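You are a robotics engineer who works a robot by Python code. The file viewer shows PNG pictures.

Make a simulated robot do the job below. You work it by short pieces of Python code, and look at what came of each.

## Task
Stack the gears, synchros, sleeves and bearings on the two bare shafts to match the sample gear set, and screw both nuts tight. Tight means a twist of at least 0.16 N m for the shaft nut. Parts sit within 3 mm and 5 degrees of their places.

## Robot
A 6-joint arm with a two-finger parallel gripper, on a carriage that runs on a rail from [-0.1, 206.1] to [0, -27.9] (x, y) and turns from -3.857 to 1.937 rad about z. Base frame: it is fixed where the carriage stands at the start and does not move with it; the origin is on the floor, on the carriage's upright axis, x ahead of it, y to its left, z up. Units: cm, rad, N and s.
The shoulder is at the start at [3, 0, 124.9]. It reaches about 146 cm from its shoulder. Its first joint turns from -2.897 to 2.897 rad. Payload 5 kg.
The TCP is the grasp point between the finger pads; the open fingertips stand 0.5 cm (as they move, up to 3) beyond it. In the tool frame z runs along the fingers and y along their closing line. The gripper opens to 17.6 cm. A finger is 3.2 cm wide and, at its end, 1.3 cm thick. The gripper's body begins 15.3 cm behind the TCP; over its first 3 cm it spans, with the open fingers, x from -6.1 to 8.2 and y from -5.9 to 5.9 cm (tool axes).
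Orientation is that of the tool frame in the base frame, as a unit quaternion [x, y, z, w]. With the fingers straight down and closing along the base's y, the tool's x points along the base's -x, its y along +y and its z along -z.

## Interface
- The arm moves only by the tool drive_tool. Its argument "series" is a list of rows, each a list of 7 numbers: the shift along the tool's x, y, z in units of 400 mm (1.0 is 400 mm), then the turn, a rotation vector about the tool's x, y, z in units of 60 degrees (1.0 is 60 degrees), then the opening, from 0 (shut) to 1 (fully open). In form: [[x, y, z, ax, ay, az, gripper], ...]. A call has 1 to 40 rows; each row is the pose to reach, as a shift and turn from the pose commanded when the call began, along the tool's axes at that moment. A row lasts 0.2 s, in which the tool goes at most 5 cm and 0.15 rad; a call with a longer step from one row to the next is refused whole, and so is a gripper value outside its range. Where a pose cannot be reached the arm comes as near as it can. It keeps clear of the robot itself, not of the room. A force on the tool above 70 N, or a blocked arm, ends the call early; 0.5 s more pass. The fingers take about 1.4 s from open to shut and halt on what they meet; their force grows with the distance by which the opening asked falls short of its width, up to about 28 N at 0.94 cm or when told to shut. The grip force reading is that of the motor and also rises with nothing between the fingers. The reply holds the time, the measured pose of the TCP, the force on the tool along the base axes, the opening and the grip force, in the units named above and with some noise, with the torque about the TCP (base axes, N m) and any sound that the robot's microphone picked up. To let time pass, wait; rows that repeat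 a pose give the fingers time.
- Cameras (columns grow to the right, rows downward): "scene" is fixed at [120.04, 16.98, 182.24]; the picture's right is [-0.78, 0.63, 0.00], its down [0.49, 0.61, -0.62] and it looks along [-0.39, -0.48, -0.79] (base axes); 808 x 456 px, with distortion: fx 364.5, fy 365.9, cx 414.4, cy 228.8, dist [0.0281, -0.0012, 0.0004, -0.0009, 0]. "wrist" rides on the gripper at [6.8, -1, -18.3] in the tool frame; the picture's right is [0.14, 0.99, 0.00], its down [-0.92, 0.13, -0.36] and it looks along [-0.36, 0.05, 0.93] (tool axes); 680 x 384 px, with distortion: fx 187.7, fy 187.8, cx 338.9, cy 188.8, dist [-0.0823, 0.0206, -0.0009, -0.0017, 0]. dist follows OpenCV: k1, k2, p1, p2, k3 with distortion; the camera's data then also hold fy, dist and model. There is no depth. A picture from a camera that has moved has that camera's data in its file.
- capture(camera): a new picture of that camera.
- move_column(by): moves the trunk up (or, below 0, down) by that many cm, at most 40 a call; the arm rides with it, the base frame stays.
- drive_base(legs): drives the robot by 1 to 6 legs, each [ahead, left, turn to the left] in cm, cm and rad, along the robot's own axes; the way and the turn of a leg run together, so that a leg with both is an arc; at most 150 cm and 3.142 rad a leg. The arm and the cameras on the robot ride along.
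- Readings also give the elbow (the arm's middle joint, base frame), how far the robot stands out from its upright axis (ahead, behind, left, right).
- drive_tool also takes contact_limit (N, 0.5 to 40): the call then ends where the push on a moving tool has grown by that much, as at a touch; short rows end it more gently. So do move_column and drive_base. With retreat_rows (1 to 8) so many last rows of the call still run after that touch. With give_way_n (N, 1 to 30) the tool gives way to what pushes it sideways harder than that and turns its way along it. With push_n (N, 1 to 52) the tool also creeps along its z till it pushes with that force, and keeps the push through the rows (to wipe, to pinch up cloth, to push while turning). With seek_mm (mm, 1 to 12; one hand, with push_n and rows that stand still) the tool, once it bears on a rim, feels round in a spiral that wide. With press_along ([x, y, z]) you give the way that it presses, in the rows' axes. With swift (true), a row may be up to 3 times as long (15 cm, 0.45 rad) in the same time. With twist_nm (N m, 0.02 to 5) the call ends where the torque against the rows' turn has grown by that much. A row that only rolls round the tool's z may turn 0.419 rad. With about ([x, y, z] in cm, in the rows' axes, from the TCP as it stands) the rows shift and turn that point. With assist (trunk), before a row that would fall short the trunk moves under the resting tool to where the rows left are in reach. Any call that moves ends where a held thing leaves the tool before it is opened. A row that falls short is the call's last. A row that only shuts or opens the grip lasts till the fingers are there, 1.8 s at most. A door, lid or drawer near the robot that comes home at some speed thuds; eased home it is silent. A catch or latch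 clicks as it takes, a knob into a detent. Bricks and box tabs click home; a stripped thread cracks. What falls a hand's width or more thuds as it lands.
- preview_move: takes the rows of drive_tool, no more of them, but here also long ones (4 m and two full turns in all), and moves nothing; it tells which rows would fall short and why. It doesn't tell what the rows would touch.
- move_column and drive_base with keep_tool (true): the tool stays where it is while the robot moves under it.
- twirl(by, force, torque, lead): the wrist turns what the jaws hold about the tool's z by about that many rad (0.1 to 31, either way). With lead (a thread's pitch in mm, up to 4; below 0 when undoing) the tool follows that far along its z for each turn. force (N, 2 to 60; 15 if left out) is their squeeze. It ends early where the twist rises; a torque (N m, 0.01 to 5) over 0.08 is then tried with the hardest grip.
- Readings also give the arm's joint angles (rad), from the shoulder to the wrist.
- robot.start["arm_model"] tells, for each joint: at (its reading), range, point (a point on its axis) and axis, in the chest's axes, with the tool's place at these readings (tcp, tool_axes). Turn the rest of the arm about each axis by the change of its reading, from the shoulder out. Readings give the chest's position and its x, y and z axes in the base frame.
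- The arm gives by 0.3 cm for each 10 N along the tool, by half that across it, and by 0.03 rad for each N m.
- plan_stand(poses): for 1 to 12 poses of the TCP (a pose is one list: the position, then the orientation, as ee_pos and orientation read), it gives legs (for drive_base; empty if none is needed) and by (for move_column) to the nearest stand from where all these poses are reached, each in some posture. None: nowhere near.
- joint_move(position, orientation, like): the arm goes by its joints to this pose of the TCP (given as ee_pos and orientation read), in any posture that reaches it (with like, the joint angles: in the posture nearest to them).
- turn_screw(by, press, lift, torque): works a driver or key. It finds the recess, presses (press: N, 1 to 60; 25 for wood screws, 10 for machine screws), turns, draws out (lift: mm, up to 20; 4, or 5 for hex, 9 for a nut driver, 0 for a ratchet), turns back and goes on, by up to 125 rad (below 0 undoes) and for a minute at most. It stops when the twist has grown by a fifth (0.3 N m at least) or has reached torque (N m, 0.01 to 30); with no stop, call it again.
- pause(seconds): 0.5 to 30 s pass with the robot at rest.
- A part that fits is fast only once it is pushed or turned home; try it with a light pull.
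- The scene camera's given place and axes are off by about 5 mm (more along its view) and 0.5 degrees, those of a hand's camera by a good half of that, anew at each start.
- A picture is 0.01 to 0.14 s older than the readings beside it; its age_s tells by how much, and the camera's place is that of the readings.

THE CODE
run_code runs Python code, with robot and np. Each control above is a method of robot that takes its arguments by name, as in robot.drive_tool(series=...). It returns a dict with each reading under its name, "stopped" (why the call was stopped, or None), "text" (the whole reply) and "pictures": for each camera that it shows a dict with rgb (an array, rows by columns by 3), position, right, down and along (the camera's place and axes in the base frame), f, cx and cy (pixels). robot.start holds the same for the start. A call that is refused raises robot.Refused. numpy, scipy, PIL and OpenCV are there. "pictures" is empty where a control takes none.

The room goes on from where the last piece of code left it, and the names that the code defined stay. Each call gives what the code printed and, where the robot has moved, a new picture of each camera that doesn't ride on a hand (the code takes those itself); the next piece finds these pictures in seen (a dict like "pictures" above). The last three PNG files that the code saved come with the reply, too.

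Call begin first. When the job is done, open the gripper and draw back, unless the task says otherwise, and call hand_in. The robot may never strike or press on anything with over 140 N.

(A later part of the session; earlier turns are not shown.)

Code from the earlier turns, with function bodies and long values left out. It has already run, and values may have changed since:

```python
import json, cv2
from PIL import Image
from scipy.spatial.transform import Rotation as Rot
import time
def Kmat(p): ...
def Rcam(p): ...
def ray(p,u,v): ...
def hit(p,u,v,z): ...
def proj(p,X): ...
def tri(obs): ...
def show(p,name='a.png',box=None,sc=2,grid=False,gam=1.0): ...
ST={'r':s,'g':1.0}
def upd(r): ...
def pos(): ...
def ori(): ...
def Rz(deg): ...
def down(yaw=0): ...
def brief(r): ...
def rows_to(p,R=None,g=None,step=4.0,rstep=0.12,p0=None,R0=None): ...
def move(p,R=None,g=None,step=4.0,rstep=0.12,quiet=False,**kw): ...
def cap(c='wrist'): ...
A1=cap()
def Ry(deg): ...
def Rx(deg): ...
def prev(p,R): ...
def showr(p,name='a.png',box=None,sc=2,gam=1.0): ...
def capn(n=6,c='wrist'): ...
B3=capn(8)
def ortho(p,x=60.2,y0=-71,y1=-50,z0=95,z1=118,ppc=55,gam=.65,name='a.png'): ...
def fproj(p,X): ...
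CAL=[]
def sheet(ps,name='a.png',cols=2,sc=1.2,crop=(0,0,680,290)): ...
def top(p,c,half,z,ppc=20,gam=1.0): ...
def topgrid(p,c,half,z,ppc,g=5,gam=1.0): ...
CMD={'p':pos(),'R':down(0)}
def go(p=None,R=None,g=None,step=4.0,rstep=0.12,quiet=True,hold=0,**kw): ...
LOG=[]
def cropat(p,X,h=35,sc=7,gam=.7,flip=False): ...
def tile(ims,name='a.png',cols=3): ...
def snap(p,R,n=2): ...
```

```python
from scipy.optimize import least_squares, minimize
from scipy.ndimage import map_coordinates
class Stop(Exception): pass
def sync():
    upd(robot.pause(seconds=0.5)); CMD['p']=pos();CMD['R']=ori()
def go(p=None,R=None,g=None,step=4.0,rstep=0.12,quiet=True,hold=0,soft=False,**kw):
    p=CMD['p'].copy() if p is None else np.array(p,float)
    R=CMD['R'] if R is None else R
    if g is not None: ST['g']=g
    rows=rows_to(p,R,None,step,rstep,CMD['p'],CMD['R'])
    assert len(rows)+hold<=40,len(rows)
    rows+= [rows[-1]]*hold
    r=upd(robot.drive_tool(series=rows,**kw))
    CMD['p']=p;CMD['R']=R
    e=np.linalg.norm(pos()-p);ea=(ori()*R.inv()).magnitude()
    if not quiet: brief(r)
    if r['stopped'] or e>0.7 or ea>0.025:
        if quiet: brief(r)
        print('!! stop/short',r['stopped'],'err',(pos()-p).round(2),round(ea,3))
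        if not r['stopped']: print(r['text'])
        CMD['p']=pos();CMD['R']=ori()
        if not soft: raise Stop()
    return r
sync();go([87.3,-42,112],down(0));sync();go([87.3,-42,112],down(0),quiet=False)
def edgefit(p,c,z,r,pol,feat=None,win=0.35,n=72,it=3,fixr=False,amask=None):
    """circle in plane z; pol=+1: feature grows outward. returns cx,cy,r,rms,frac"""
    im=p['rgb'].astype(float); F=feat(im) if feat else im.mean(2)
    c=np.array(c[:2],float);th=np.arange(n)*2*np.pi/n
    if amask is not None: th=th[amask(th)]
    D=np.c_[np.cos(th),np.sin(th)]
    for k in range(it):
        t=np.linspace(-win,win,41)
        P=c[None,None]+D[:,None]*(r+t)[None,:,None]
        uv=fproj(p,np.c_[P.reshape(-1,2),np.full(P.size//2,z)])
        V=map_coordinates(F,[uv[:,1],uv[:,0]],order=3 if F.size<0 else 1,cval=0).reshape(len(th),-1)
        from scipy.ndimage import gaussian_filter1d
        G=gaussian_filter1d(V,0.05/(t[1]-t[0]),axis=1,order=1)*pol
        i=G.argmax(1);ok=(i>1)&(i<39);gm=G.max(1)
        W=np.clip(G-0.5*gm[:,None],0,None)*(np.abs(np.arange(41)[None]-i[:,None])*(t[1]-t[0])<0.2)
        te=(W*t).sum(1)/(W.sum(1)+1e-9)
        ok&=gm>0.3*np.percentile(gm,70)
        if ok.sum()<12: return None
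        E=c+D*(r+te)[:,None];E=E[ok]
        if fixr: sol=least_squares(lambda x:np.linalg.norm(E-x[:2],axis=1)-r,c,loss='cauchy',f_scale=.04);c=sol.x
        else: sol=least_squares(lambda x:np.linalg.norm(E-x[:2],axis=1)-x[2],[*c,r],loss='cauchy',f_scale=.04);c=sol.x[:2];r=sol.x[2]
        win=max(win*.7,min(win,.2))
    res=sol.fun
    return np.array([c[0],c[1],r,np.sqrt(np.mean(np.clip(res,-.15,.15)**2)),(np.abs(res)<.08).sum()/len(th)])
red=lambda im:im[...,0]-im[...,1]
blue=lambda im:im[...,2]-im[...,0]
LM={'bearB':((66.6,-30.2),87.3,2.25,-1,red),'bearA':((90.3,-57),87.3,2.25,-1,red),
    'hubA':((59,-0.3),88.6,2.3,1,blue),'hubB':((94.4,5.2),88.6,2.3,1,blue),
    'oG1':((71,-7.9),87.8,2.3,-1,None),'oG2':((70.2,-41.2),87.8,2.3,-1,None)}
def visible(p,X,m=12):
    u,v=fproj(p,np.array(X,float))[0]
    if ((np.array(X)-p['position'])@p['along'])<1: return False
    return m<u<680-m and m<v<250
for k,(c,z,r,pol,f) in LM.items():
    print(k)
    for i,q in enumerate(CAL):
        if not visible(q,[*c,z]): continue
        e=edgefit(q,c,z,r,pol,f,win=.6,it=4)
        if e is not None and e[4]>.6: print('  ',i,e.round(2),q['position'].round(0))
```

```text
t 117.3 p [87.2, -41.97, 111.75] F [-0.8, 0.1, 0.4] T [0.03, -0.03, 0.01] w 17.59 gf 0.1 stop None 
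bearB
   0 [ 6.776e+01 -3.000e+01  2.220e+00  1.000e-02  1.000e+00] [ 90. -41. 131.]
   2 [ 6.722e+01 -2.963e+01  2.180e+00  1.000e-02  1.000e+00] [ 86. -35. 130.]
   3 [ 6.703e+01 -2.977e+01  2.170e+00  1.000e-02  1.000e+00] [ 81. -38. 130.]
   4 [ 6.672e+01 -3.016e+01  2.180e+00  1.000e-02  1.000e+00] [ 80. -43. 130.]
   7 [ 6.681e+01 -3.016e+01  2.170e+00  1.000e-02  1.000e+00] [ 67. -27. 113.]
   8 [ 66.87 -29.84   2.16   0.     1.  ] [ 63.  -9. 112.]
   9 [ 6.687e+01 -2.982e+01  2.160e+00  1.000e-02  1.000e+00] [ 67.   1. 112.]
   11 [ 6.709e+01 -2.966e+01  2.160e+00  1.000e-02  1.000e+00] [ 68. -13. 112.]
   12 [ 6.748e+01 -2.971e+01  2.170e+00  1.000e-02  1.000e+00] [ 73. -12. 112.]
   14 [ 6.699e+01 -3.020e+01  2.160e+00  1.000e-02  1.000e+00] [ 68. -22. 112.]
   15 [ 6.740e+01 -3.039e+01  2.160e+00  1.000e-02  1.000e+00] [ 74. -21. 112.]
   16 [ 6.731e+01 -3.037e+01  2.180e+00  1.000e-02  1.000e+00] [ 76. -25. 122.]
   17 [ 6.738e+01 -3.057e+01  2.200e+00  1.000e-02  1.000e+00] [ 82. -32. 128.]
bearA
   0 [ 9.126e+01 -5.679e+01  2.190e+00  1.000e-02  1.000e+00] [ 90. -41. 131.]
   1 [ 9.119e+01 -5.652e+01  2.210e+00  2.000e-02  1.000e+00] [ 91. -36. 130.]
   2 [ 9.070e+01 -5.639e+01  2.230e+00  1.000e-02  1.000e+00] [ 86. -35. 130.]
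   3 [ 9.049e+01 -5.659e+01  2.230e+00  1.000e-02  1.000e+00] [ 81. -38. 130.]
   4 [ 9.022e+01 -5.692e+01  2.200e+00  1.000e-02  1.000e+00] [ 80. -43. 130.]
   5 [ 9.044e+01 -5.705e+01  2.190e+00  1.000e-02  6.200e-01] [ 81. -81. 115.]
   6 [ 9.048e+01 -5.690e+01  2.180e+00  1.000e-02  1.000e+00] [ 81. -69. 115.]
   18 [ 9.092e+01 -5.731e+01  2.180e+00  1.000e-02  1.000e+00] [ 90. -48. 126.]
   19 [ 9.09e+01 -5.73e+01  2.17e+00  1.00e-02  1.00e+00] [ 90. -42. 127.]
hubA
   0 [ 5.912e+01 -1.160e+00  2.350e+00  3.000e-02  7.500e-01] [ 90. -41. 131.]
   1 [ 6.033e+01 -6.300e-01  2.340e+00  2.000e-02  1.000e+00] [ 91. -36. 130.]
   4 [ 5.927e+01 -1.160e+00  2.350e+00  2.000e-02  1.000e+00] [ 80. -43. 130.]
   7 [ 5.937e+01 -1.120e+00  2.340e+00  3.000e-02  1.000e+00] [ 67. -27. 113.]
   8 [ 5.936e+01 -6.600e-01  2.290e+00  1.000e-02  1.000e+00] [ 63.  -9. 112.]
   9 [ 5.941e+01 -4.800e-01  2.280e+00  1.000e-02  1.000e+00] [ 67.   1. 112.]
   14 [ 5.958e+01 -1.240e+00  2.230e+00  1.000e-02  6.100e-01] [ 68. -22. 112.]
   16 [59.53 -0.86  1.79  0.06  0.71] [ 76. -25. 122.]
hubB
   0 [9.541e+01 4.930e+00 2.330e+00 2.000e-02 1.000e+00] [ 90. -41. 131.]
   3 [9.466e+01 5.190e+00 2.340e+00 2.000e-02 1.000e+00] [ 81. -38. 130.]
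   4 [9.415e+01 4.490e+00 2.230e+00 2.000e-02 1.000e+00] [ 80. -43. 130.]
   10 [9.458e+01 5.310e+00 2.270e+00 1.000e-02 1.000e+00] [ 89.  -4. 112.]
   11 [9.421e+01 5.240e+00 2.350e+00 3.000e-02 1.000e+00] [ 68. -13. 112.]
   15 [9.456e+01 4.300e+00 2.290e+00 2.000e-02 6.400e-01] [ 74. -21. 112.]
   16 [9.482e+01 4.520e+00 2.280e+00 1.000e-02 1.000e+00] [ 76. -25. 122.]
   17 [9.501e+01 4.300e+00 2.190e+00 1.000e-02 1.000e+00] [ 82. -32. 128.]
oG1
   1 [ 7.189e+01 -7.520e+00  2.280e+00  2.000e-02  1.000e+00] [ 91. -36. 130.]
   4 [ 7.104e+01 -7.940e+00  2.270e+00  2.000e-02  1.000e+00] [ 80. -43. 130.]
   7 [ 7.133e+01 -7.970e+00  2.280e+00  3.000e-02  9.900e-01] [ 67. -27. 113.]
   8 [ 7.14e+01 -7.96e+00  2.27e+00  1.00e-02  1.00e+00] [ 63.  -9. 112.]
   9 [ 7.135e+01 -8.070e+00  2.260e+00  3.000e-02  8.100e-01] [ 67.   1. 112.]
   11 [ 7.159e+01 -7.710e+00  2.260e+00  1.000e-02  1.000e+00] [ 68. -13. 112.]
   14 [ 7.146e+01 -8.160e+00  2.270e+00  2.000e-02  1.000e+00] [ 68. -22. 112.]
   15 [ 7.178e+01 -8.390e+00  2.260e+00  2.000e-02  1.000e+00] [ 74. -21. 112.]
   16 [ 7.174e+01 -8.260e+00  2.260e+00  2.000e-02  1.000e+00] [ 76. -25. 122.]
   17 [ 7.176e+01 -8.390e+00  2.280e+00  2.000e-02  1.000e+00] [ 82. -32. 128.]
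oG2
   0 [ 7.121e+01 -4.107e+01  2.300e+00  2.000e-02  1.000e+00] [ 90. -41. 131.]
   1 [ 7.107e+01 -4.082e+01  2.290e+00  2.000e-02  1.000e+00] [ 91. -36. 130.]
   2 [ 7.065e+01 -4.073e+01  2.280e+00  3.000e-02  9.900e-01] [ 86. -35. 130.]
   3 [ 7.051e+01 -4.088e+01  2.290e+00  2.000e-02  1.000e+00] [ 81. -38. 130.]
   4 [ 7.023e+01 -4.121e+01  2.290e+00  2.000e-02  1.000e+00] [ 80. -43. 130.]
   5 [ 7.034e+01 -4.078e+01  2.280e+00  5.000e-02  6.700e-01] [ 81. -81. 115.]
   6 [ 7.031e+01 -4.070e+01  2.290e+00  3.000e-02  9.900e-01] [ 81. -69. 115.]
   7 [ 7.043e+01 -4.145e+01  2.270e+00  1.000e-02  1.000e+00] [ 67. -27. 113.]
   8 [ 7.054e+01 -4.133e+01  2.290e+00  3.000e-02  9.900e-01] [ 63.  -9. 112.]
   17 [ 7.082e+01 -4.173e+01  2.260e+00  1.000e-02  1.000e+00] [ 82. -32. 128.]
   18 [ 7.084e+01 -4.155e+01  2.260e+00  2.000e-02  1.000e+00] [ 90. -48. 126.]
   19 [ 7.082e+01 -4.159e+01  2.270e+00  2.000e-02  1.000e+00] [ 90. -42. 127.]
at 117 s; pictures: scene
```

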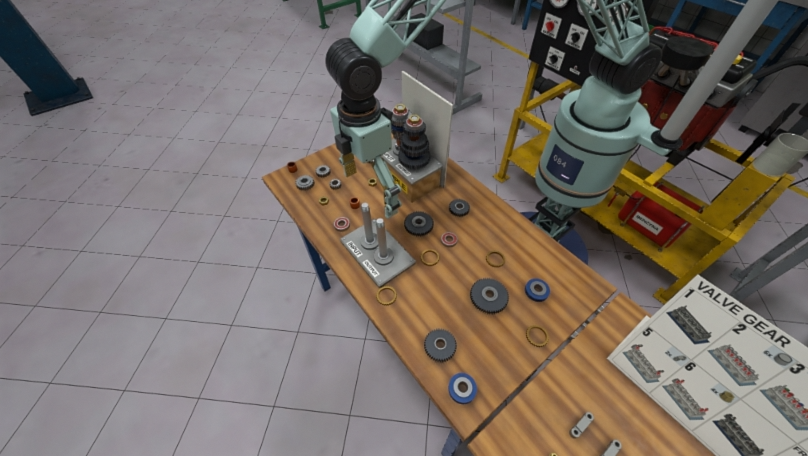

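```python
np.set_printoptions(suppress=True,linewidth=160)
LM.update({'oG3':((91.6,-6.2),87.85,1.5,-1,None),'oG4':((55,-38.3),87.85,1.5,-1,None)})
ALL=CAL+LOG
OBS=[]
for k,(c,z,r,pol,f) in LM.items():
    for i,q in enumerate(ALL):
        if not visible(q,[*c,z]): continue
        e=edgefit(q,c,z,r,pol,f,win=.6 if r>2 else .5,it=4)
        if e is None: continue
        e=edgefit(q,e[:2],z,r,pol,f,win=.25,it=2)
        if e is not None and e[4]>.95 and e[3]<.03 and abs(e[2]-r)<.15:
            OBS.append((k,i,fproj(q,np.array([e[0],e[1],z]))[0]))
print(len(OBS))
keys=list(LM)
def camcorr(q,x,d=None):
    Rc=Rcam(q);u,_,vt=np.linalg.svd(Rc);Rc=u@vt
    t=q['position']+Rc@x[:3];Rn=Rc@Rot.from_rotvec(x[3:6]).as_matrix()
    if d is not None: t=t+d[:3];Rn=Rot.from_rotvec(d[3:6]).as_matrix()@Rn
    o=dict(q);o['position']=t;o['right'],o['down'],o['along']=Rn.T;return o
def ba(OBS,ALL,sp=0.07,sr=0.001,spx=0.12):
    n=len(ALL);nk=len(keys)
    def res(x):
        X=x[6:6+3*nk].reshape(-1,3);D=x[6+3*nk:].reshape(-1,6)
        cams=[camcorr(q,x[:6],D[i]) for i,q in enumerate(ALL)]
        r=[(fproj(cams[i],X[keys.index(k)])[0]-uv)/spx for k,i,uv in OBS]
        return np.r_[np.ravel(r),(D[:,:3]/sp).ravel(),(D[:,3:]/sr).ravel(),x[:3]/.3,x[3:6]/.006]
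    x0=np.r_[np.zeros(6),np.ravel([[*LM[k][0],LM[k][1]] for k in keys]),np.zeros(6*n)]
    sol=least_squares(res,x0,loss='soft_l1',f_scale=2,x_scale='jac',max_nfev=25)
    return sol
t0=time.time();sol=ba(OBS,ALL);print(time.time()-t0)
x=sol.x;nk=len(keys)
cov=np.linalg.inv(sol.jac.T@sol.jac);print(x[:6].round(4),np.sqrt(np.diag(cov))[:6].round(4))
for k,X in zip(keys,x[6:6+3*nk].reshape(-1,3)): print(k,X.round(2))
print('px rms',np.sqrt(np.mean(sol.fun[:2*len(OBS)]**2))*.12)
D=x[6+3*nk:].reshape(-1,6);print(D.std(0).round(4))
for i,q in enumerate(ALL):
    c=camcorr(q,x[:6],D[i]);print(i,D[i,:3].round(2),q['R'].inv().apply(c['position']-q['ee']).round(2), (q['cmdR'].inv().apply(c['position']-q['cmd']).round(2) if 'cmd' in q else ''),sum(o[1]==i for o in OBS))
```

```text
132
68.0905933380127
[-0.0126  0.025  -0.0009 -0.0006  0.0002 -0.0004] [0.0377 0.1245 0.2774 0.001  0.0008 0.0014]
bearB [ 66.75 -30.12  87.14]
bearA [ 90.41 -57.03  87.15]
hubA [59.09 -0.62 88.12]
hubB [94.44  5.03 88.26]
oG1 [71.18 -8.03 87.95]
oG2 [ 70.36 -41.24  87.96]
oG3 [91.66 -6.06 87.79]
oG4 [ 54.94 -38.02  87.69]
px rms 0.06899940149792595
[0.2244 0.1527 0.0639 0.0012 0.0014 0.0008]
0 [-0.63 -0.09 -0.04] [  6.09  -0.95 -18.19]  4
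1 [-0.57 -0.26  0.  ] [  6.15  -1.28 -18.33]  4
2 [-0.26 -0.36  0.06] [  6.4   -1.33 -18.24]  3
3 [-0.13 -0.18 -0.02] [  6.89  -1.22 -18.35]  4
4 [ 0.04 -0.03  0.09] [  6.96  -1.06 -18.32]  6
5 [-0. -0. -0.] [  6.76  -0.82 -18.5 ] [  6.95  -0.87 -18.77] 0
6 [-0.08 -0.08 -0.18] [  6.96  -0.94 -18.27] [  6.82  -0.76 -18.48] 2
7 [-0.11  0.05 -0.07] [  6.93  -1.   -18.29] [  7.06  -1.14 -18.28] 4
8 [-0.19 -0.09  0.  ] [  7.05  -1.01 -18.31] [  7.07  -0.89 -18.24] 4
9 [-0.16 -0.09  0.  ] [  6.96  -0.97 -18.28] [  7.05  -1.05 -18.19] 2
10 [-0.18 -0.3  -0.18] [  7.08  -1.14 -18.1 ] [  7.    -1.32 -17.97] 1
11 [-0.35 -0.26  0.04] [  6.71  -1.38 -18.23] [  6.73  -1.4  -18.26] 3
12 [-0.65 -0.19  0.02] [  6.24  -1.41 -18.26] [  6.27  -1.46 -18.27] 2
13 [-0.77 -0.07 -0.01] [  5.89  -1.13 -18.23] [  6.05  -0.72 -18.27] 2
14 [-0.25  0.09  0.06] [  6.87  -0.44 -18.4 ] [  7.16  -1.19 -18.16] 2
15 [-0.52  0.26  0.07] [  6.38  -0.35 -18.34] [  6.78  -0.77 -18.11] 4
16 [-0.38  0.16 -0.04] [  6.44  -0.48 -18.27] [  6.95  -1.31 -18.07] 4
17 [-0.4   0.32 -0.08] [  6.56  -0.48 -18.2 ] [  6.71  -1.7  -17.94] 5
18 [-0.41  0.21  0.03] [  6.4   -0.54 -18.3 ] [  6.1   -2.8  -17.52] 2
19 [-0.39  0.23  0.04] [  6.51  -0.52 -18.23] [  6.25  -2.4  -17.58] 2
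20 [ 0.04 -0.03  0.1 ] [  6.96  -1.05 -18.32] [  6.89  -1.01 -18.35] 6
21 [-0.06  0.04  0.07] [  6.84  -0.87 -18.37] [  6.89  -0.87 -18.56] 5
22 [ 0.01 -0.04  0.1 ] [  6.88  -0.85 -18.34] [  6.9   -1.05 -18.63] 3
23 [-0.04 -0.03  0.05] [  6.91  -0.92 -18.41] [  6.93  -0.98 -18.46] 6
24 [-0.04  0.04  0.  ] [  6.9   -0.98 -18.31] [  6.86  -1.11 -18.55] 6
25 [ 0.05 -0.12  0.01] [  6.92  -1.01 -18.34] [  6.93  -1.08 -18.59] 6
26 [-0.04  0.02 -0.03] [  6.9   -0.82 -18.38] [  6.84  -0.94 -18.54] 6
27 [-0.02  0.02 -0.  ] [  6.81  -0.95 -18.38] [  6.79  -0.92 -18.53] 6
28 [-0.02  0.02  0.  ] [  6.81  -0.95 -18.39] [  6.9   -0.92 -18.53] 6
29 [-0.04 -0.07  0.07] [  6.88  -0.84 -18.43] [  6.89  -0.98 -18.42] 5
30 [-0.05 -0.07  0.02] [  6.9   -0.84 -18.25] [  6.8   -0.94 -18.44] 6
31 [-0.1   0.01  0.01] [  6.95  -0.85 -18.36] [  6.78  -0.93 -18.42] 5
32 [-0.05 -0.05 -0.  ] [  6.84  -0.94 -18.41] [  6.63  -0.96 -18.33] 6
at 117 s; pictures: none, as the robot has not moved
```

```python
def ba2(OBS,ALL,X0,sp=0.07,sr=0.001,spx=0.1,its=5):
    ks=list(X0);n=len(ALL);nk=len(ks);N=6+3*nk+6*n
    x=np.r_[np.zeros(6),np.ravel([X0[k] for k in ks]),np.zeros(6*n)]
    pri=np.r_[[1/.3]*3,[1/.006]*3,np.full(3*nk,1e-3),np.tile([1/sp]*3+[1/sr]*3,n)];x00=x.copy()
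    for it in range(its):
        J=[];Rr=[]
        for i,q in enumerate(ALL):
            ob=[(ks.index(k),uv) for k,j,uv in OBS if j==i]
            if not ob: continue
            li=np.array([o[0] for o in ob]);UV=np.array([o[1] for o in ob])
            o=6+3*nk+6*i;X=x[6:6+3*nk].reshape(-1,3)[li]
            f=lambda e,d,X:fproj(camcorr(q,e,d),X)
            r0=f(x[:6],x[o:o+6],X);Ji=np.zeros((len(ob),2,N));h=1e-5
            for a in range(6):
                dd=np.eye(6)[a]*h
                Ji[:,:,a]=(f(x[:6]+dd,x[o:o+6],X)-r0)/h;Ji[:,:,o+a]=(f(x[:6],x[o:o+6]+dd,X)-r0)/h
            for a in range(3):
                g=(f(x[:6],x[o:o+6],X+np.eye(3)[a]*h)-r0)/h
                for m,l in enumerate(li): Ji[m,:,6+3*l+a]=g[m]
            rr=(r0-UV)/spx;w=1/np.sqrt(1+(rr**2).sum(1)/6) if it>1 else np.ones(len(ob))
            J.append((Ji*w[:,None,None]).reshape(-1,N)/spx);Rr.append((rr*w[:,None]).ravel())
        J=np.vstack(J);Rr=np.concatenate(Rr)
        H=J.T@J+np.diag(pri**2);x=x-np.linalg.solve(H,J.T@Rr+pri**2*(x-x00))
    print('px rms',np.sqrt(np.mean(Rr**2))*spx)
    sd=np.sqrt(np.diag(np.linalg.inv(H)))
    return x[:6],{k:x[6+3*i:9+3*i] for i,k in enumerate(ks)},x[6+3*nk:].reshape(-1,6),sd
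EXT,XL,D,sd=ba2(OBS,ALL,{k:[*LM[k][0],LM[k][1]] for k in keys})
print(EXT.round(4),sd[:6].round(4));print({k:v.round(2) for k,v in XL.items()});print(sd[6:12].round(3));print(D.std(0).round(4))
for i,q in enumerate(ALL):
    c=camcorr(q,EXT,D[i]);print(i,D[i,:3].round(2),q['R'].inv().apply(c['position']-q['ee']).round(2), (q['cmdR'].inv().apply(c['position']-q['cmd']).round(2) if 'cmd' in q else ''),sum(o[1]==i for o in OBS))
```

```text
px rms 0.04344791600555903
[-0.0629  0.2741  0.0428 -0.0038  0.0003  0.0008] [0.022  0.1107 0.2721 0.0007 0.0005 0.0008]
{'bearB': array([ 67.23, -30.05,  87.21]), 'bearA': array([ 90.82, -56.97,  87.23]), 'hubA': array([59.6 , -0.55, 88.14]), 'hubB': array([95.06,  5.48, 88.  ]), 'oG1': array([71.68, -8.04, 88.1 ]), 'oG2': array([ 70.82, -41.16,  88.07]), 'oG3': array([92.17, -6.  , 87.82]), 'oG4': array([ 55.49, -37.89,  87.82])}
[0.02  0.021 0.295 0.031 0.031 0.299]
[0.0417 0.0539 0.0506 0.0005 0.0004 0.0009]
0 [-0.01 -0.06  0.02] [  6.46  -0.99 -18.31]  4
1 [-0.03 -0.04  0.02] [  6.43  -1.08 -18.39]  4
2 [ 0.05 -0.02  0.04] [  6.49  -1.04 -18.26]  3
3 [-0.04  0.03 -0.01] [  6.73  -1.02 -18.4 ]  4
4 [0.08 0.01 0.07] [  6.66  -1.03 -18.35]  6
5 [0. 0. 0.] [  6.51  -0.83 -18.55] [  6.69  -0.88 -18.82] 0
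6 [-0.04 -0.04 -0.15] [  6.66  -0.92 -18.35] [  6.52  -0.74 -18.56] 2
7 [ 0.02  0.1  -0.08] [  6.54  -0.97 -18.34] [  6.68  -1.11 -18.32] 4
8 [-0.04 -0.07  0.03] [  6.65  -1.01 -18.38] [  6.67  -0.88 -18.32] 4
9 [-0.   -0.03  0.03] [  6.55  -0.93 -18.36] [  6.65  -1.01 -18.27] 2
10 [-0.04 -0.07 -0.04] [  6.69  -0.93 -18.29] [  6.61  -1.11 -18.16] 1
11 [-0.05  0.03 -0.01] [  6.56  -0.98 -18.24] [  6.58  -1.01 -18.26] 3
12 [-0.04  0.07 -0.05] [  6.52  -1.03 -18.24] [  6.55  -1.07 -18.25] 2
13 [ 0.01 -0.02 -0.01] [  6.42  -1.08 -18.27] [  6.58  -0.7  -18.32] 2
14 [ 0.07 -0.11  0.04] [  6.65  -0.84 -18.44] [  6.92  -1.58 -18.2 ] 2
15 [0.03 0.06 0.05] [  6.53  -0.8  -18.39] [  6.9   -1.23 -18.15] 4
16 [-0.01 -0.04 -0.06] [  6.41  -0.85 -18.3 ] [  6.9   -1.67 -18.11] 4
17 [-0.05  0.08 -0.08] [  6.56  -0.82 -18.25] [  6.69  -2.04 -18.  ] 5
18 [-0.03 -0.03  0.04] [  6.42  -0.92 -18.37] [  6.09  -3.18 -17.59] 2
19 [-0.01 -0.01  0.07] [  6.52  -0.9  -18.31] [  6.23  -2.78 -17.67] 2
20 [0.09 0.01 0.08] [  6.66  -1.03 -18.35] [  6.59  -0.99 -18.37] 6
21 [-0.02  0.07  0.03] [  6.55  -0.85 -18.38] [  6.61  -0.85 -18.57] 5
22 [ 0.06 -0.01  0.08] [  6.58  -0.84 -18.37] [  6.6   -1.04 -18.66] 3
23 [ 0.   -0.01  0.03] [  6.61  -0.91 -18.44] [  6.63  -0.97 -18.49] 6
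24 [-0.02  0.08 -0.01] [  6.62  -0.96 -18.35] [  6.59  -1.09 -18.59] 6
25 [ 0.08 -0.1  -0.02] [  6.64  -1.   -18.37] [  6.64  -1.07 -18.61] 6
26 [-0.    0.04 -0.06] [  6.61  -0.81 -18.41] [  6.55  -0.93 -18.56] 6
27 [ 0.03  0.06 -0.02] [  6.51  -0.93 -18.41] [  6.49  -0.9  -18.55] 6
28 [ 0.02  0.06 -0.02] [  6.51  -0.93 -18.41] [  6.6   -0.9  -18.56] 6
29 [-0.01 -0.05  0.05] [  6.6   -0.83 -18.46] [  6.6   -0.97 -18.45] 5
30 [-0.02 -0.04 -0.02] [  6.61  -0.83 -18.27] [  6.52  -0.93 -18.45] 6
31 [-0.08  0.05 -0.02] [  6.68  -0.83 -18.38] [  6.51  -0.91 -18.44] 5
32 [-0.02 -0.02 -0.03] [  6.56  -0.93 -18.43] [  6.35  -0.95 -18.35] 6
at 117 s; pictures: none, as the robot has not moved
```

```python
CC=[camcorr(q,EXT,D[i]) for i,q in enumerate(ALL)]
TC=np.mean([q['R'].inv().apply(c['position']-q['ee']) for q,c in zip(ALL,CC)],0)
RC=Rot.from_matrix([q['R'].inv().as_matrix()@Rcam(c) for q,c in zip(ALL,CC)]).mean()
print(TC,RC.as_rotvec())
def look(n=2):
    q=capn(n);c=camcorr(q,EXT)
    Rt=Rot.from_matrix(Rcam(c))*RC.inv(); Rt=Rot.from_quat([Rt.as_quat(),q['R'].as_quat()]).mean([2,1])
    tcp=0.6*(c['position']-Rt.apply(TC))+0.4*q['ee']
    c['tcp']=tcp;c['Rt']=Rt;c['position']=tcp+Rt.apply(TC);c['right'],c['down'],c['along']=(Rt*RC).as_matrix().T
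    c['w']=ST['r']['gripper_width']
    return c
ims=[]
for i in (0,1,2,3,4,17,18,19,20):
    ims.append(topgrid(CC[i],(87.8,-41.2),(4,7),104.4,36,g=1))
tile(ims,'a.png',3)
```

```text
[  6.56615402  -0.92806259 -18.35770911] [-0.30759977 -0.26748996  1.41512612]
at 117 s; pictures: a.png
```

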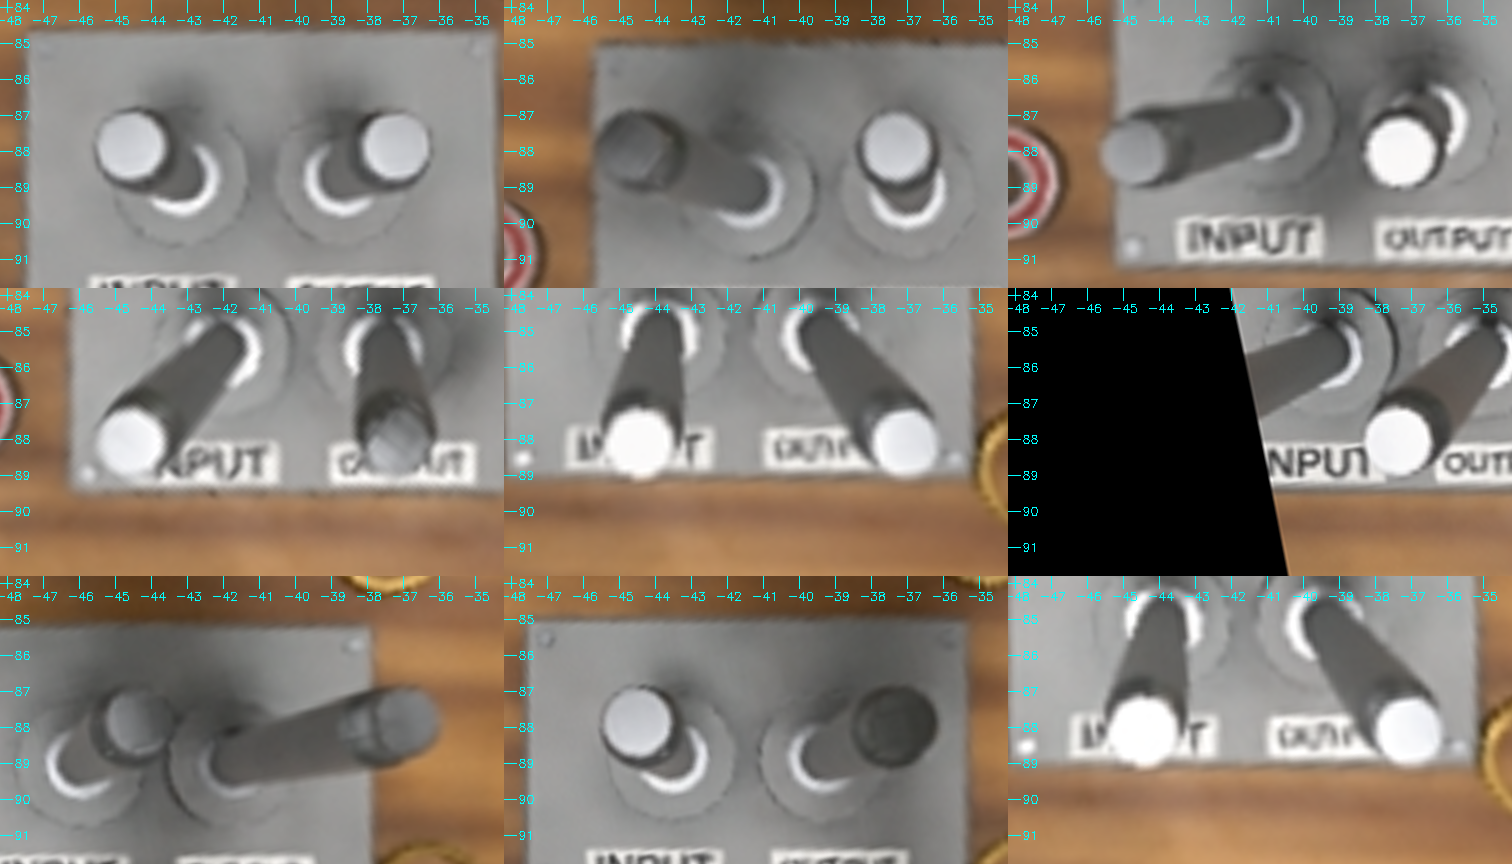

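```python
SH={}
OB2=[]
for k,c,idx in (('shI',(87.95,-44.5),(0,3,19,4,20,21,23,26)),('shO',(87.95,-37.15),(0,1,2,17,4,20,21,23))):
    ob=[]
    for i in idx:
        e=edgefit(CC[i],c,104.6,.9,-1,None,win=.3)
        print(k,i,e.round(3))
        if e[4]>.8:
            uv=fproj(CC[i],np.array([e[0],e[1],104.6]))[0];ob.append((CC[i],*uv));OB2.append((k,i,uv))
    X,_=tri(ob);print(k,X,_)
X0=dict(XL);X0['shI']=[88,-44.5,104.8];X0['shO']=[88,-37.2,104.8]
EXT2,XL2,D2,sd=ba2(OBS+OB2,ALL,X0)
print(EXT2.round(4));print({k:v.round(3) for k,v in XL2.items()});print(sd[6+24:6+30])
P={'iG1':(83,-74,87.8),'iG2':(83,-82.7,87.8),'iG3':(91.3,-81.6,87.8),'iG4':(63,-78,87.8),'slA':(82.5,-61.6,88.4),'slB':(91,-91,88.4),'nutA':(71.7,-66.8,86.9),'nutB':(90,-69.8,86.9),
'bearA':tuple(XL['bearA']),'bearB':tuple(XL['bearB']),'oG1':tuple(XL['oG1']),'oG2':tuple(XL['oG2']),'oG3':tuple(XL['oG3']),'oG4':tuple(XL['oG4']),'hubA':tuple(XL['hubA']),'hubB':tuple(XL['hubB']),
'rA':(76.3,-29.4,86.3),'rB':(60.9,-16.6,86.3),'rC':(70,6.8,86.3),'rD':(94.2,-27.3,86.3)}
A1c=camcorr(A1,EXT)
best={'iG1':5,'iG2':5,'iG3':5,'iG4':None,'slA':6,'slB':6,'nutA':6,'nutB':6,'bearA':6,'bearB':7,'oG1':11,'oG2':7,'oG3':10,'oG4':16,'hubA':8,'hubB':10,'rA':7,'rB':8,'rC':9,'rD':10}
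ims=[]
for k,X in P.items():
    im=topgrid(CC[best[k]] if best[k] is not None else A1c,X,6,X[2],26,g=2,gam=.8);cv2.putText(im,k,(200,300),0,.8,(255,255,255),2);ims.append(im)
tile(ims,'a.png',5)
```

```text
shI 0 [ 87.887 -44.518   0.905   0.013   1.   ]
shI 3 [ 88.04  -44.498   0.912   0.02    0.917]
shI 19 [ 87.913 -44.454   0.907   0.011   1.   ]
shI 4 [ 88.056 -44.431   0.947   0.029   0.972]
shI 20 [ 88.067 -44.433   0.963   0.027   0.917]
shI 21 [ 88.157 -44.407   0.942   0.019   1.   ]
shI 23 [ 88.053 -44.511   0.922   0.026   1.   ]
shI 26 [ 88.045 -44.429   0.936   0.028   0.958]
shI [ 87.93389491 -44.41041972 105.04751465] [array([-0.3, -0.1]), array([-0.1,  0.1]), array([0.2, 0. ]), array([-0. ,  0.1]), array([-0., -0.]), array([-0.2, -0.3]), array([0.1, 0.1]), array([-0.1,  0.1])]
shO 0 [ 87.895 -37.241   0.895   0.016   0.931]
shO 1 [ 87.924 -37.284   0.912   0.015   1.   ]
shO 2 [ 88.014 -37.27    0.93    0.013   1.   ]
shO 17 [ 88.009 -37.316   0.917   0.019   0.917]
shO 4 [ 88.063 -37.104   0.906   0.023   1.   ]
shO 20 [ 88.068 -37.11    0.909   0.023   1.   ]
shO 21 [ 88.138 -37.068   0.916   0.018   1.   ]
shO 23 [ 88.072 -37.146   0.928   0.036   0.931]
shO [ 87.9438146  -37.22534887 105.03498882] [array([-0.6, -0.2]), array([-0.4, -0.1]), array([-0.2, -0.1]), array([-0.4, -0.3]), array([-0.2,  0. ]), array([-0.1,  0. ]), array([-0.4, -0.1]), array([-0.2, -0. ])]
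px rms 0.04712261178902515
[-0.0991  0.2647  0.0232 -0.0041  0.001   0.0009]
{'bearB': array([ 67.228, -30.062,  87.222]), 'bearA': array([ 90.823, -56.983,  87.214]), 'hubA': array([59.596, -0.562, 88.178]), 'hubB': array([95.046,  5.448, 88.066]), 'oG1': array([71.678, -8.043, 88.129]), 'oG2': array([ 70.819, -41.17 ,  88.076]), 'oG3': array([92.172, -6.005, 87.847]), 'oG4': array([ 55.485, -37.901,  87.846]), 'shI': array([ 87.943, -44.431, 105.002]), 'shO': array([ 87.945, -37.223, 105.02 ])}
[0.02222524 0.021073   0.29799861 0.01908433 0.01882623 0.29647074]
at 117 s; pictures: a.png
```

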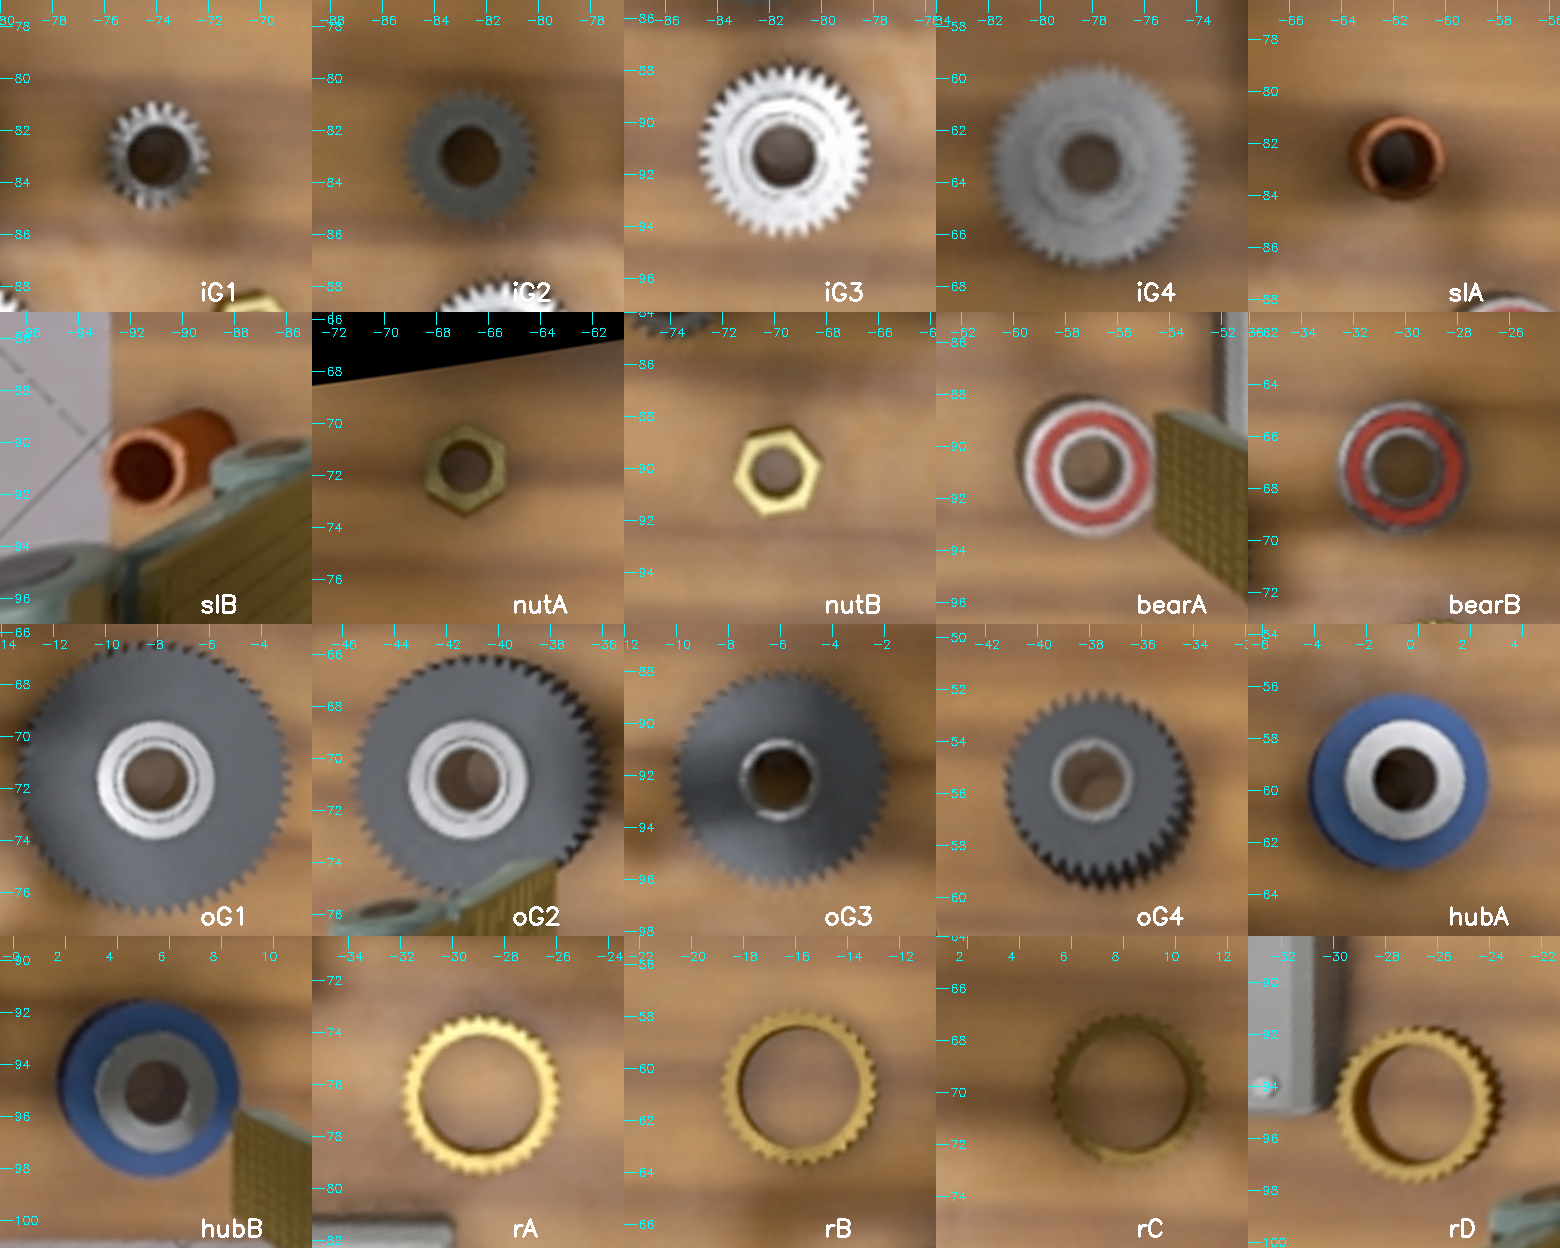

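```python
EXT=EXT2;CC=[camcorr(q,EXT,D2[i]) for i,q in enumerate(ALL)]
TC=np.mean([q['R'].inv().apply(c['position']-q['ee']) for q,c in zip(ALL,CC)],0)
RC=Rot.from_matrix([q['R'].inv().as_matrix()@Rcam(c) for q,c in zip(ALL,CC)]).mean()
SI=XL2['shI'].copy();SO=XL2['shO'].copy()
def grip(w,hold=0):
    ST['g']=float(np.clip(w/17.6,0,1))
    r=upd(robot.drive_tool(series=[[0,0,0,0,0,0,ST['g']]]*(1+hold)));return r
def F(t=0.5):
    r=upd(robot.pause(seconds=t));return np.array(r['wrist_force']),np.array(r['torque'])
def touch(dz,lim=2.0,step=0.08):
    """lower by up to dz till a touch"""
    p=CMD['p']-[0,0,dz]
    rows=rows_to(p,CMD['R'],None,step,.12,CMD['p'],CMD['R']);assert len(rows)<=40
    r=upd(robot.drive_tool(series=rows,contact_limit=lim))
    if r['stopped']:
        CMD['p']=np.r_[CMD['p'][:2],pos()[2]]
    else: CMD['p']=p
    return r
go([82,-16,110],down(0));go([82,-16,92],down(0))
grip(0,2);brief(ST['r'])
go([82,-16,89.8]);r=touch(3);print(r['text']);print(F());q=look();print(q['tcp']);show(q,'a.png',box=(200,100,500,290),sc=4)
```

```text
t 122.9 p [82.07, -16.03, 92.04] F [0.6, 0.1, -0.4] T [0.04, 0.01, -0.03] w 0.03 gf 21.3 stop None 
clock: 127.3
ee_pos: [81.9, -15.96, 88.64]
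orientation: [0.002, 1.0, 0.0, 0.0]
wrist_force: [0.3, 0.2, 0.3]
torque: [-0.04, -0.02, -0.02]
gripper_width: 0.03
grip_force: 21.9
joint angles: [-0.145, 0.906, 0.0, 1.751, -0.005, 0.485, 0.154]
elbow: [56.15, -19.67, 161.72]
joints allow a turn about the tool's z of: [2.793, -3.142]
trunk travel left (down, up): [-21.6, 13.4]
robot x, y, heading: [-0.03, -27.68, 0.003]
stands out: [88.2, 24.7, 256.6, 24.7]
chest position: [-0.03, -27.5, 124.92]
chest axes: [[1.0, 0.0, 0.0], [0.0, 1.0, 0.0], [0.0, 0.0, 1.0]]
stopped in row 15: the force on the tool changed by as much as was asked; the commanded pose now lies on the row's line, as far along as the tool got
(array([ 0. ,  0. , -0.9]), array([-0.02, -0.01, -0.01]))
[ 81.97076597 -15.85365277  88.58914009]
at 128 s; pictures: scene, a.png
```

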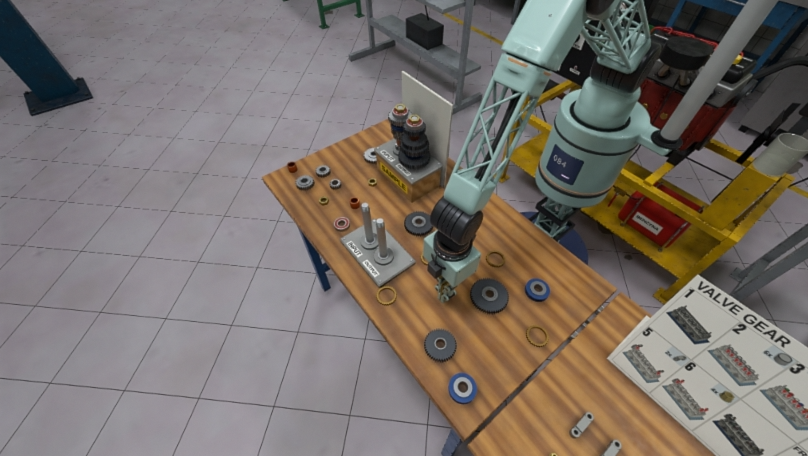

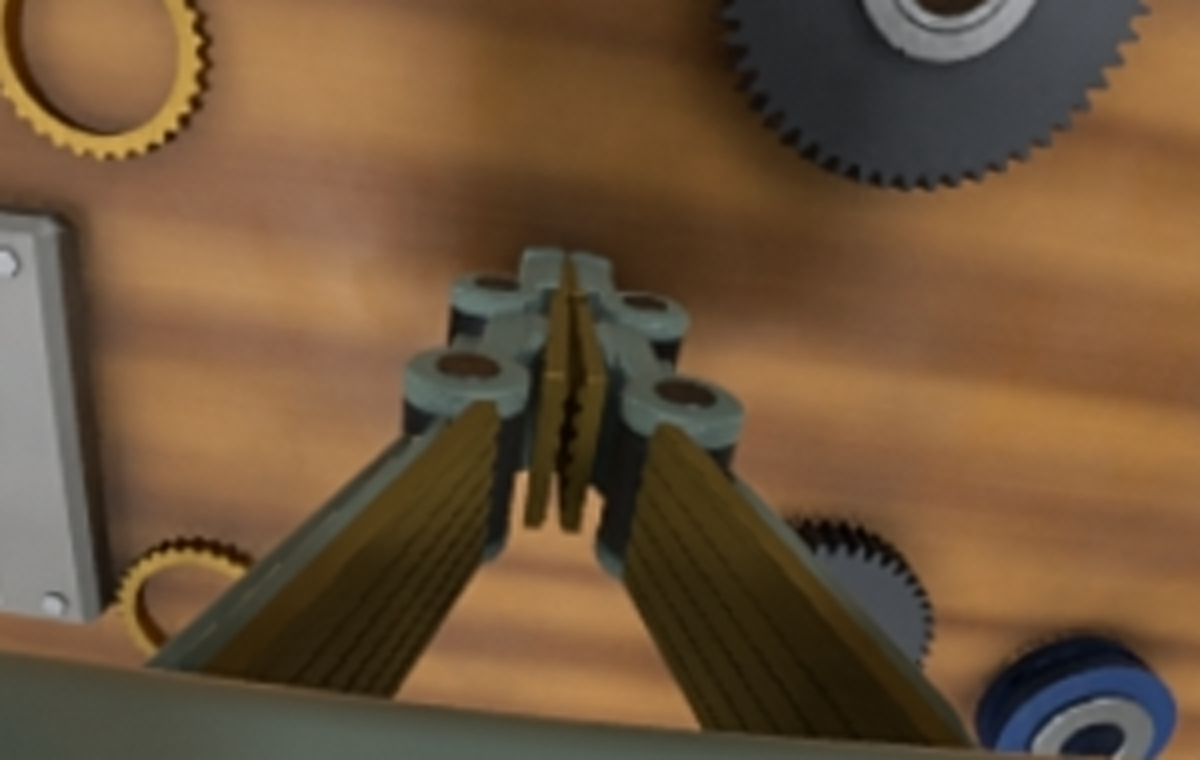

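```python
FT={}
for w in (0,3,4.5,6,8,10,12.5):
    go([82,-16,89.6]);grip(w,1)
    r=touch(2.3,2.5,0.06);f,t=F();q=look(1)
    print(w,r['gripper_width'],r['stopped'] is not None,pos()[2],q['tcp'][2].round(2),f,r['text'].split('\n')[-1][:20]);FT[w]=q
go([82,-16,92])
tile([cv2.resize(q['rgb'][120:290,200:480],None,fx=2,fy=2) for q in FT.values()],'a.png',3)
```

```text
0 0.03 True 88.57 88.69 [-0.6 -0.6 -0.5] stopped in row 19: t
3 2.99 True 88.9 88.91 [ 0.2 -0.1 -0.2] stopped in row 15: t
4.5 4.48 True 89.09 89.02 [-0.8 -0.2 -0.2] stopped in row 14: t
6 6.02 True 88.9 88.93 [-0.7 -0.5  0.2] stopped in row 11: t
8 8.0 True 88.81 88.87 [-0.4 -1.1  0.5] stopped in row 17: t
10 10.02 True 88.6 88.63 [ 0.5 -0.7 -0.1] stopped in row 21: t
12.5 12.49 True 88.16 88.12 [-1.  -0.5 -0.2] stopped in row 25: t
at 174 s; pictures: scene, a.png
```

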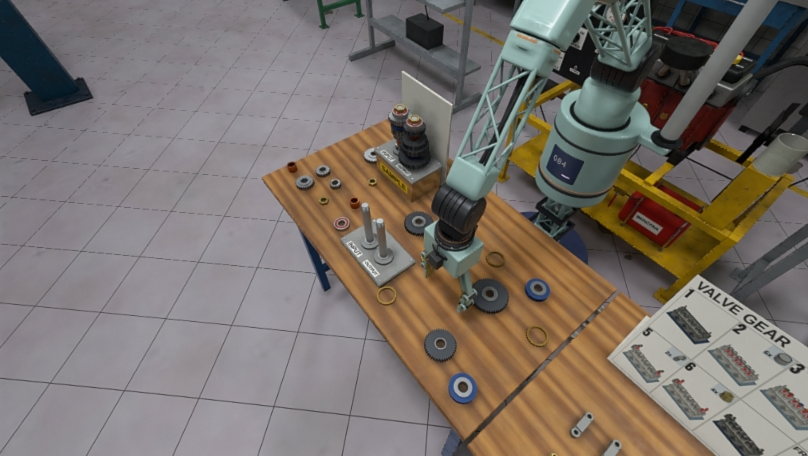

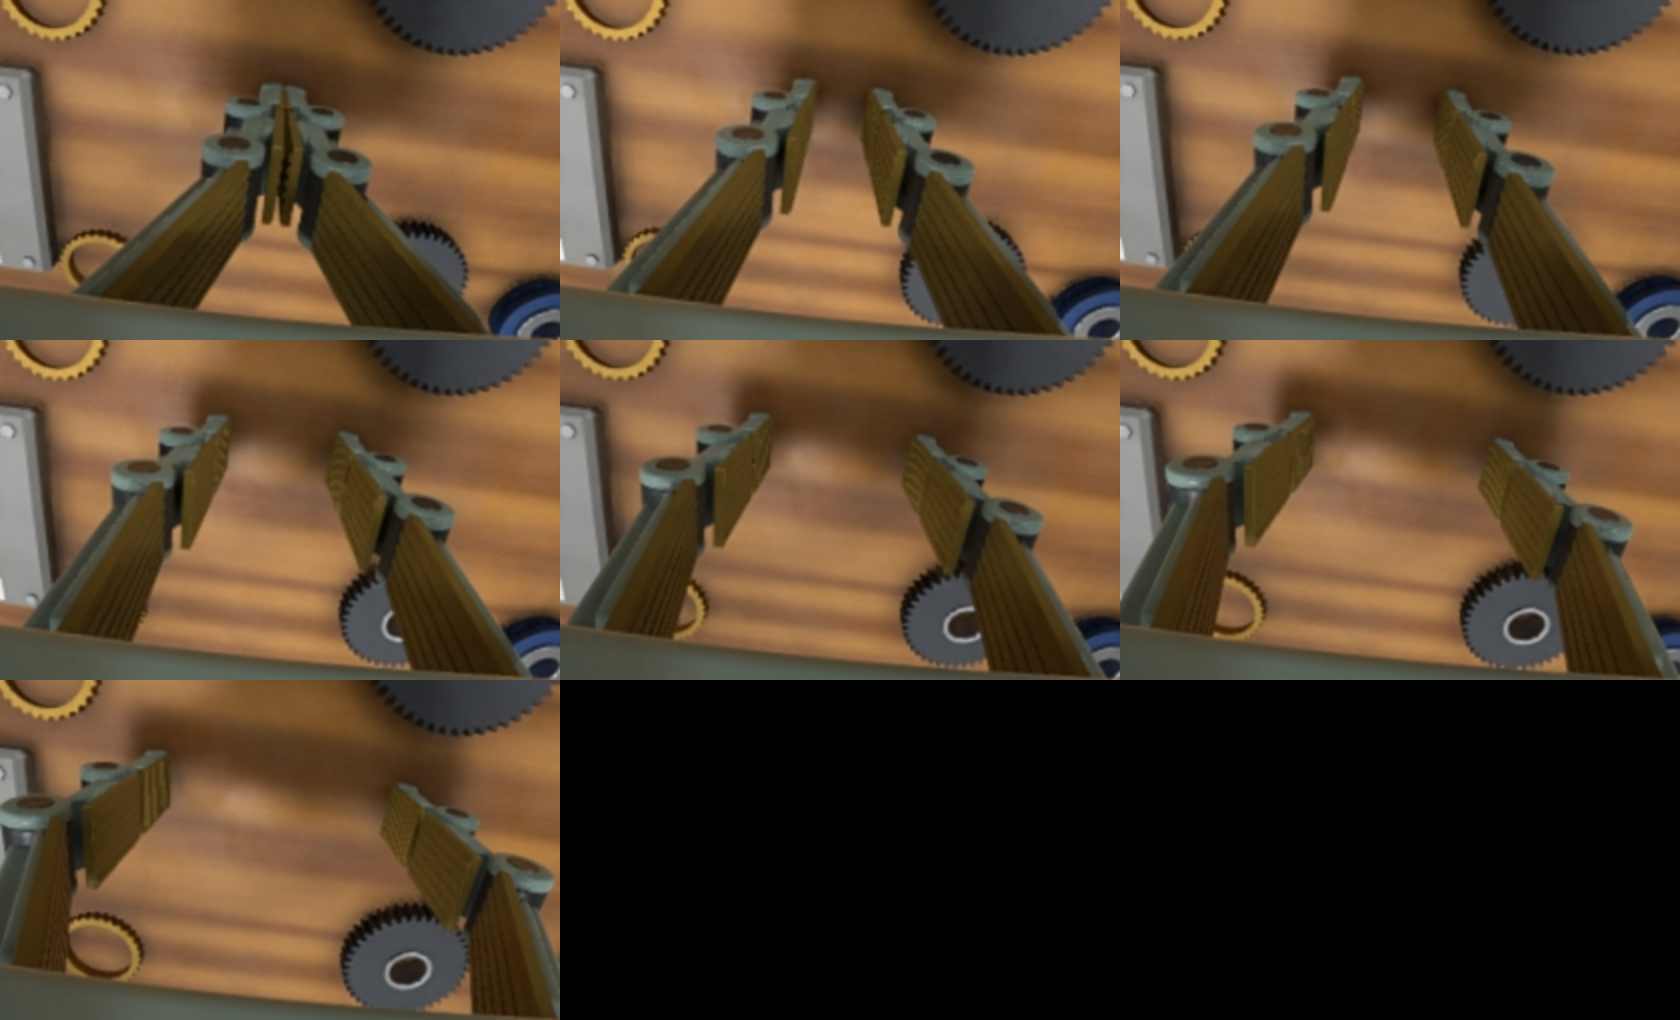

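```python
def touchZ(w): return 88.98-(9.2-np.sqrt(9.2**2-((w-4.7)/2)**2))
print([round(touchZ(w),2) for w in (0,3,4.5,6,8,10,12.5)])
SAFE=112.0
def travel(xy,yaw,z=None,g=None):
    """up, across at a safe height, and down to z"""
    if CMD['p'][2]<SAFE-.05: go([*CMD['p'][:2],SAFE])
    go([*xy,max(SAFE,CMD['p'][2])],down(yaw),g=g)
    resync()
    if z is not None: go([*xy,z],down(yaw))
def resync():
    pass
def ovl(q,c,z,circ,half=4,ppc=60,gam=.8,label=''):
    im=top(q,c,half,z,ppc,gam).copy()
    for (x,y,r,col) in circ:
        cx=(y-c[1]+half)*ppc-.5;cy=(x-c[0]+half)*ppc-.5
        for t in np.arange(0,2*np.pi,2*np.pi/36): cv2.circle(im,(int(cx+r*ppc*np.cos(t)),int(cy+r*ppc*np.sin(t))),1,col,-1)
        cv2.drawMarker(im,(int(cx),int(cy)),col,cv2.MARKER_CROSS,8)
    cv2.putText(im,label,(5,18),0,.55,(255,255,0),1)
    return im
def teeth(q,c,z,r,Ns=range(12,60),amask=None,dr=0.12):
    th=np.arange(720)*2*np.pi/720;Fi=q['rgb'].astype(float).mean(2);V=0
    for rr in (r-dr,r,r+dr):
        uv=fproj(q,np.c_[c[0]+rr*np.cos(th),c[1]+rr*np.sin(th),np.full(720,z)]);V=V+map_coordinates(Fi,[uv[:,1],uv[:,0]],order=1)/3
    from scipy.ndimage import gaussian_filter1d
    V=V-gaussian_filter1d(V,720*0.63/(2*np.pi*r)*.6,mode='wrap')
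    w=np.ones(720) if amask is None else amask(th)*1.
    out=[(N,(V*w*np.exp(1j*N*th)).sum()/w.sum()) for N in Ns]
    out.sort(key=lambda a:-abs(a[1]));return [(N,round(abs(a),2),round(np.degrees(np.angle(a))/N,2)) for N,a in out[:3]]
for k,rt in (('iG1',2.0),('iG2',2.5),('iG3',3.25),('iG4',4.0),('oG1',5.55),('oG2',4.9),('oG3',4.2),('oG4',3.6)):
    q=CC[best[k]] if best[k] is not None else A1c
    e=edgefit(q,P[k],87.82,1.2,1,None,win=.35);print(k,e.round(2),teeth(q,e,87.6,rt-.2))
travel((83,-74.0),90,92,g=6/17.6)
q=look();e=edgefit(q,(83,-74),87.82,1.2,1);print(e,q['tcp'])
Image.fromarray(ovl(q,e,87.82,[(*e[:3],(255,0,0))],half=6)).save('a.png');show(q,'b.png',sc=2)
```

```text
[np.float64(88.67), np.float64(88.94), np.float64(88.98), np.float64(88.96), np.float64(88.83), np.float64(88.59), np.float64(88.11)]
iG1 [ 83.01 -73.9    1.23   0.02   0.92] [(19, np.float64(8.76), np.float64(-2.25)), (18, np.float64(4.5), np.float64(6.96)), (17, np.float64(3.81), np.float64(-1.66))]
iG2 [ 83.04 -82.64   1.17   0.02   1.  ] [(24, np.float64(0.82), np.float64(-5.88)), (26, np.float64(0.43), np.float64(3.56)), (23, np.float64(0.37), np.float64(3.77))]
iG3 [ 91.3  -81.45   1.24   0.01   1.  ] [(31, np.float64(15.81), np.float64(2.56)), (32, np.float64(5.85), np.float64(-3.34)), (30, np.float64(2.16), np.float64(1.95))]
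iG4 [ 63.3  -78.05   1.2    0.02   1.  ] [(38, np.float64(2.6), np.float64(4.42)), (39, np.float64(1.09), np.float64(-3.93)), (30, np.float64(0.5), np.float64(-0.61))]
oG1 [71.72 -7.98  1.26  0.01  1.  ] [(52, np.float64(3.06), np.float64(2.1)), (49, np.float64(0.96), np.float64(1.03)), (51, np.float64(0.87), np.float64(0.43))]
oG2 [ 70.84 -41.31   1.25   0.01   1.  ] [(48, np.float64(3.32), np.float64(-1.96)), (47, np.float64(2.68), np.float64(2.94)), (45, np.float64(2.57), np.float64(2.98))]
oG3 [92.17 -6.04  1.24  0.02  0.86] [(40, np.float64(1.87), np.float64(2.1)), (41, np.float64(1.81), np.float64(1.17)), (38, np.float64(1.15), np.float64(-0.57))]
oG4 [ 55.46 -37.91   1.23   0.02   1.  ] [(33, np.float64(5.34), np.float64(5.11)), (35, np.float64(2.32), np.float64(-4.37)), (34, np.float64(1.84), np.float64(-5.05))]
[ 83.05141092 -73.92410831   1.22821355   0.02327866   1.        ] [ 82.56701677 -73.88343638  92.13845472]
at 182 s; pictures: scene, a.png, b.png
```

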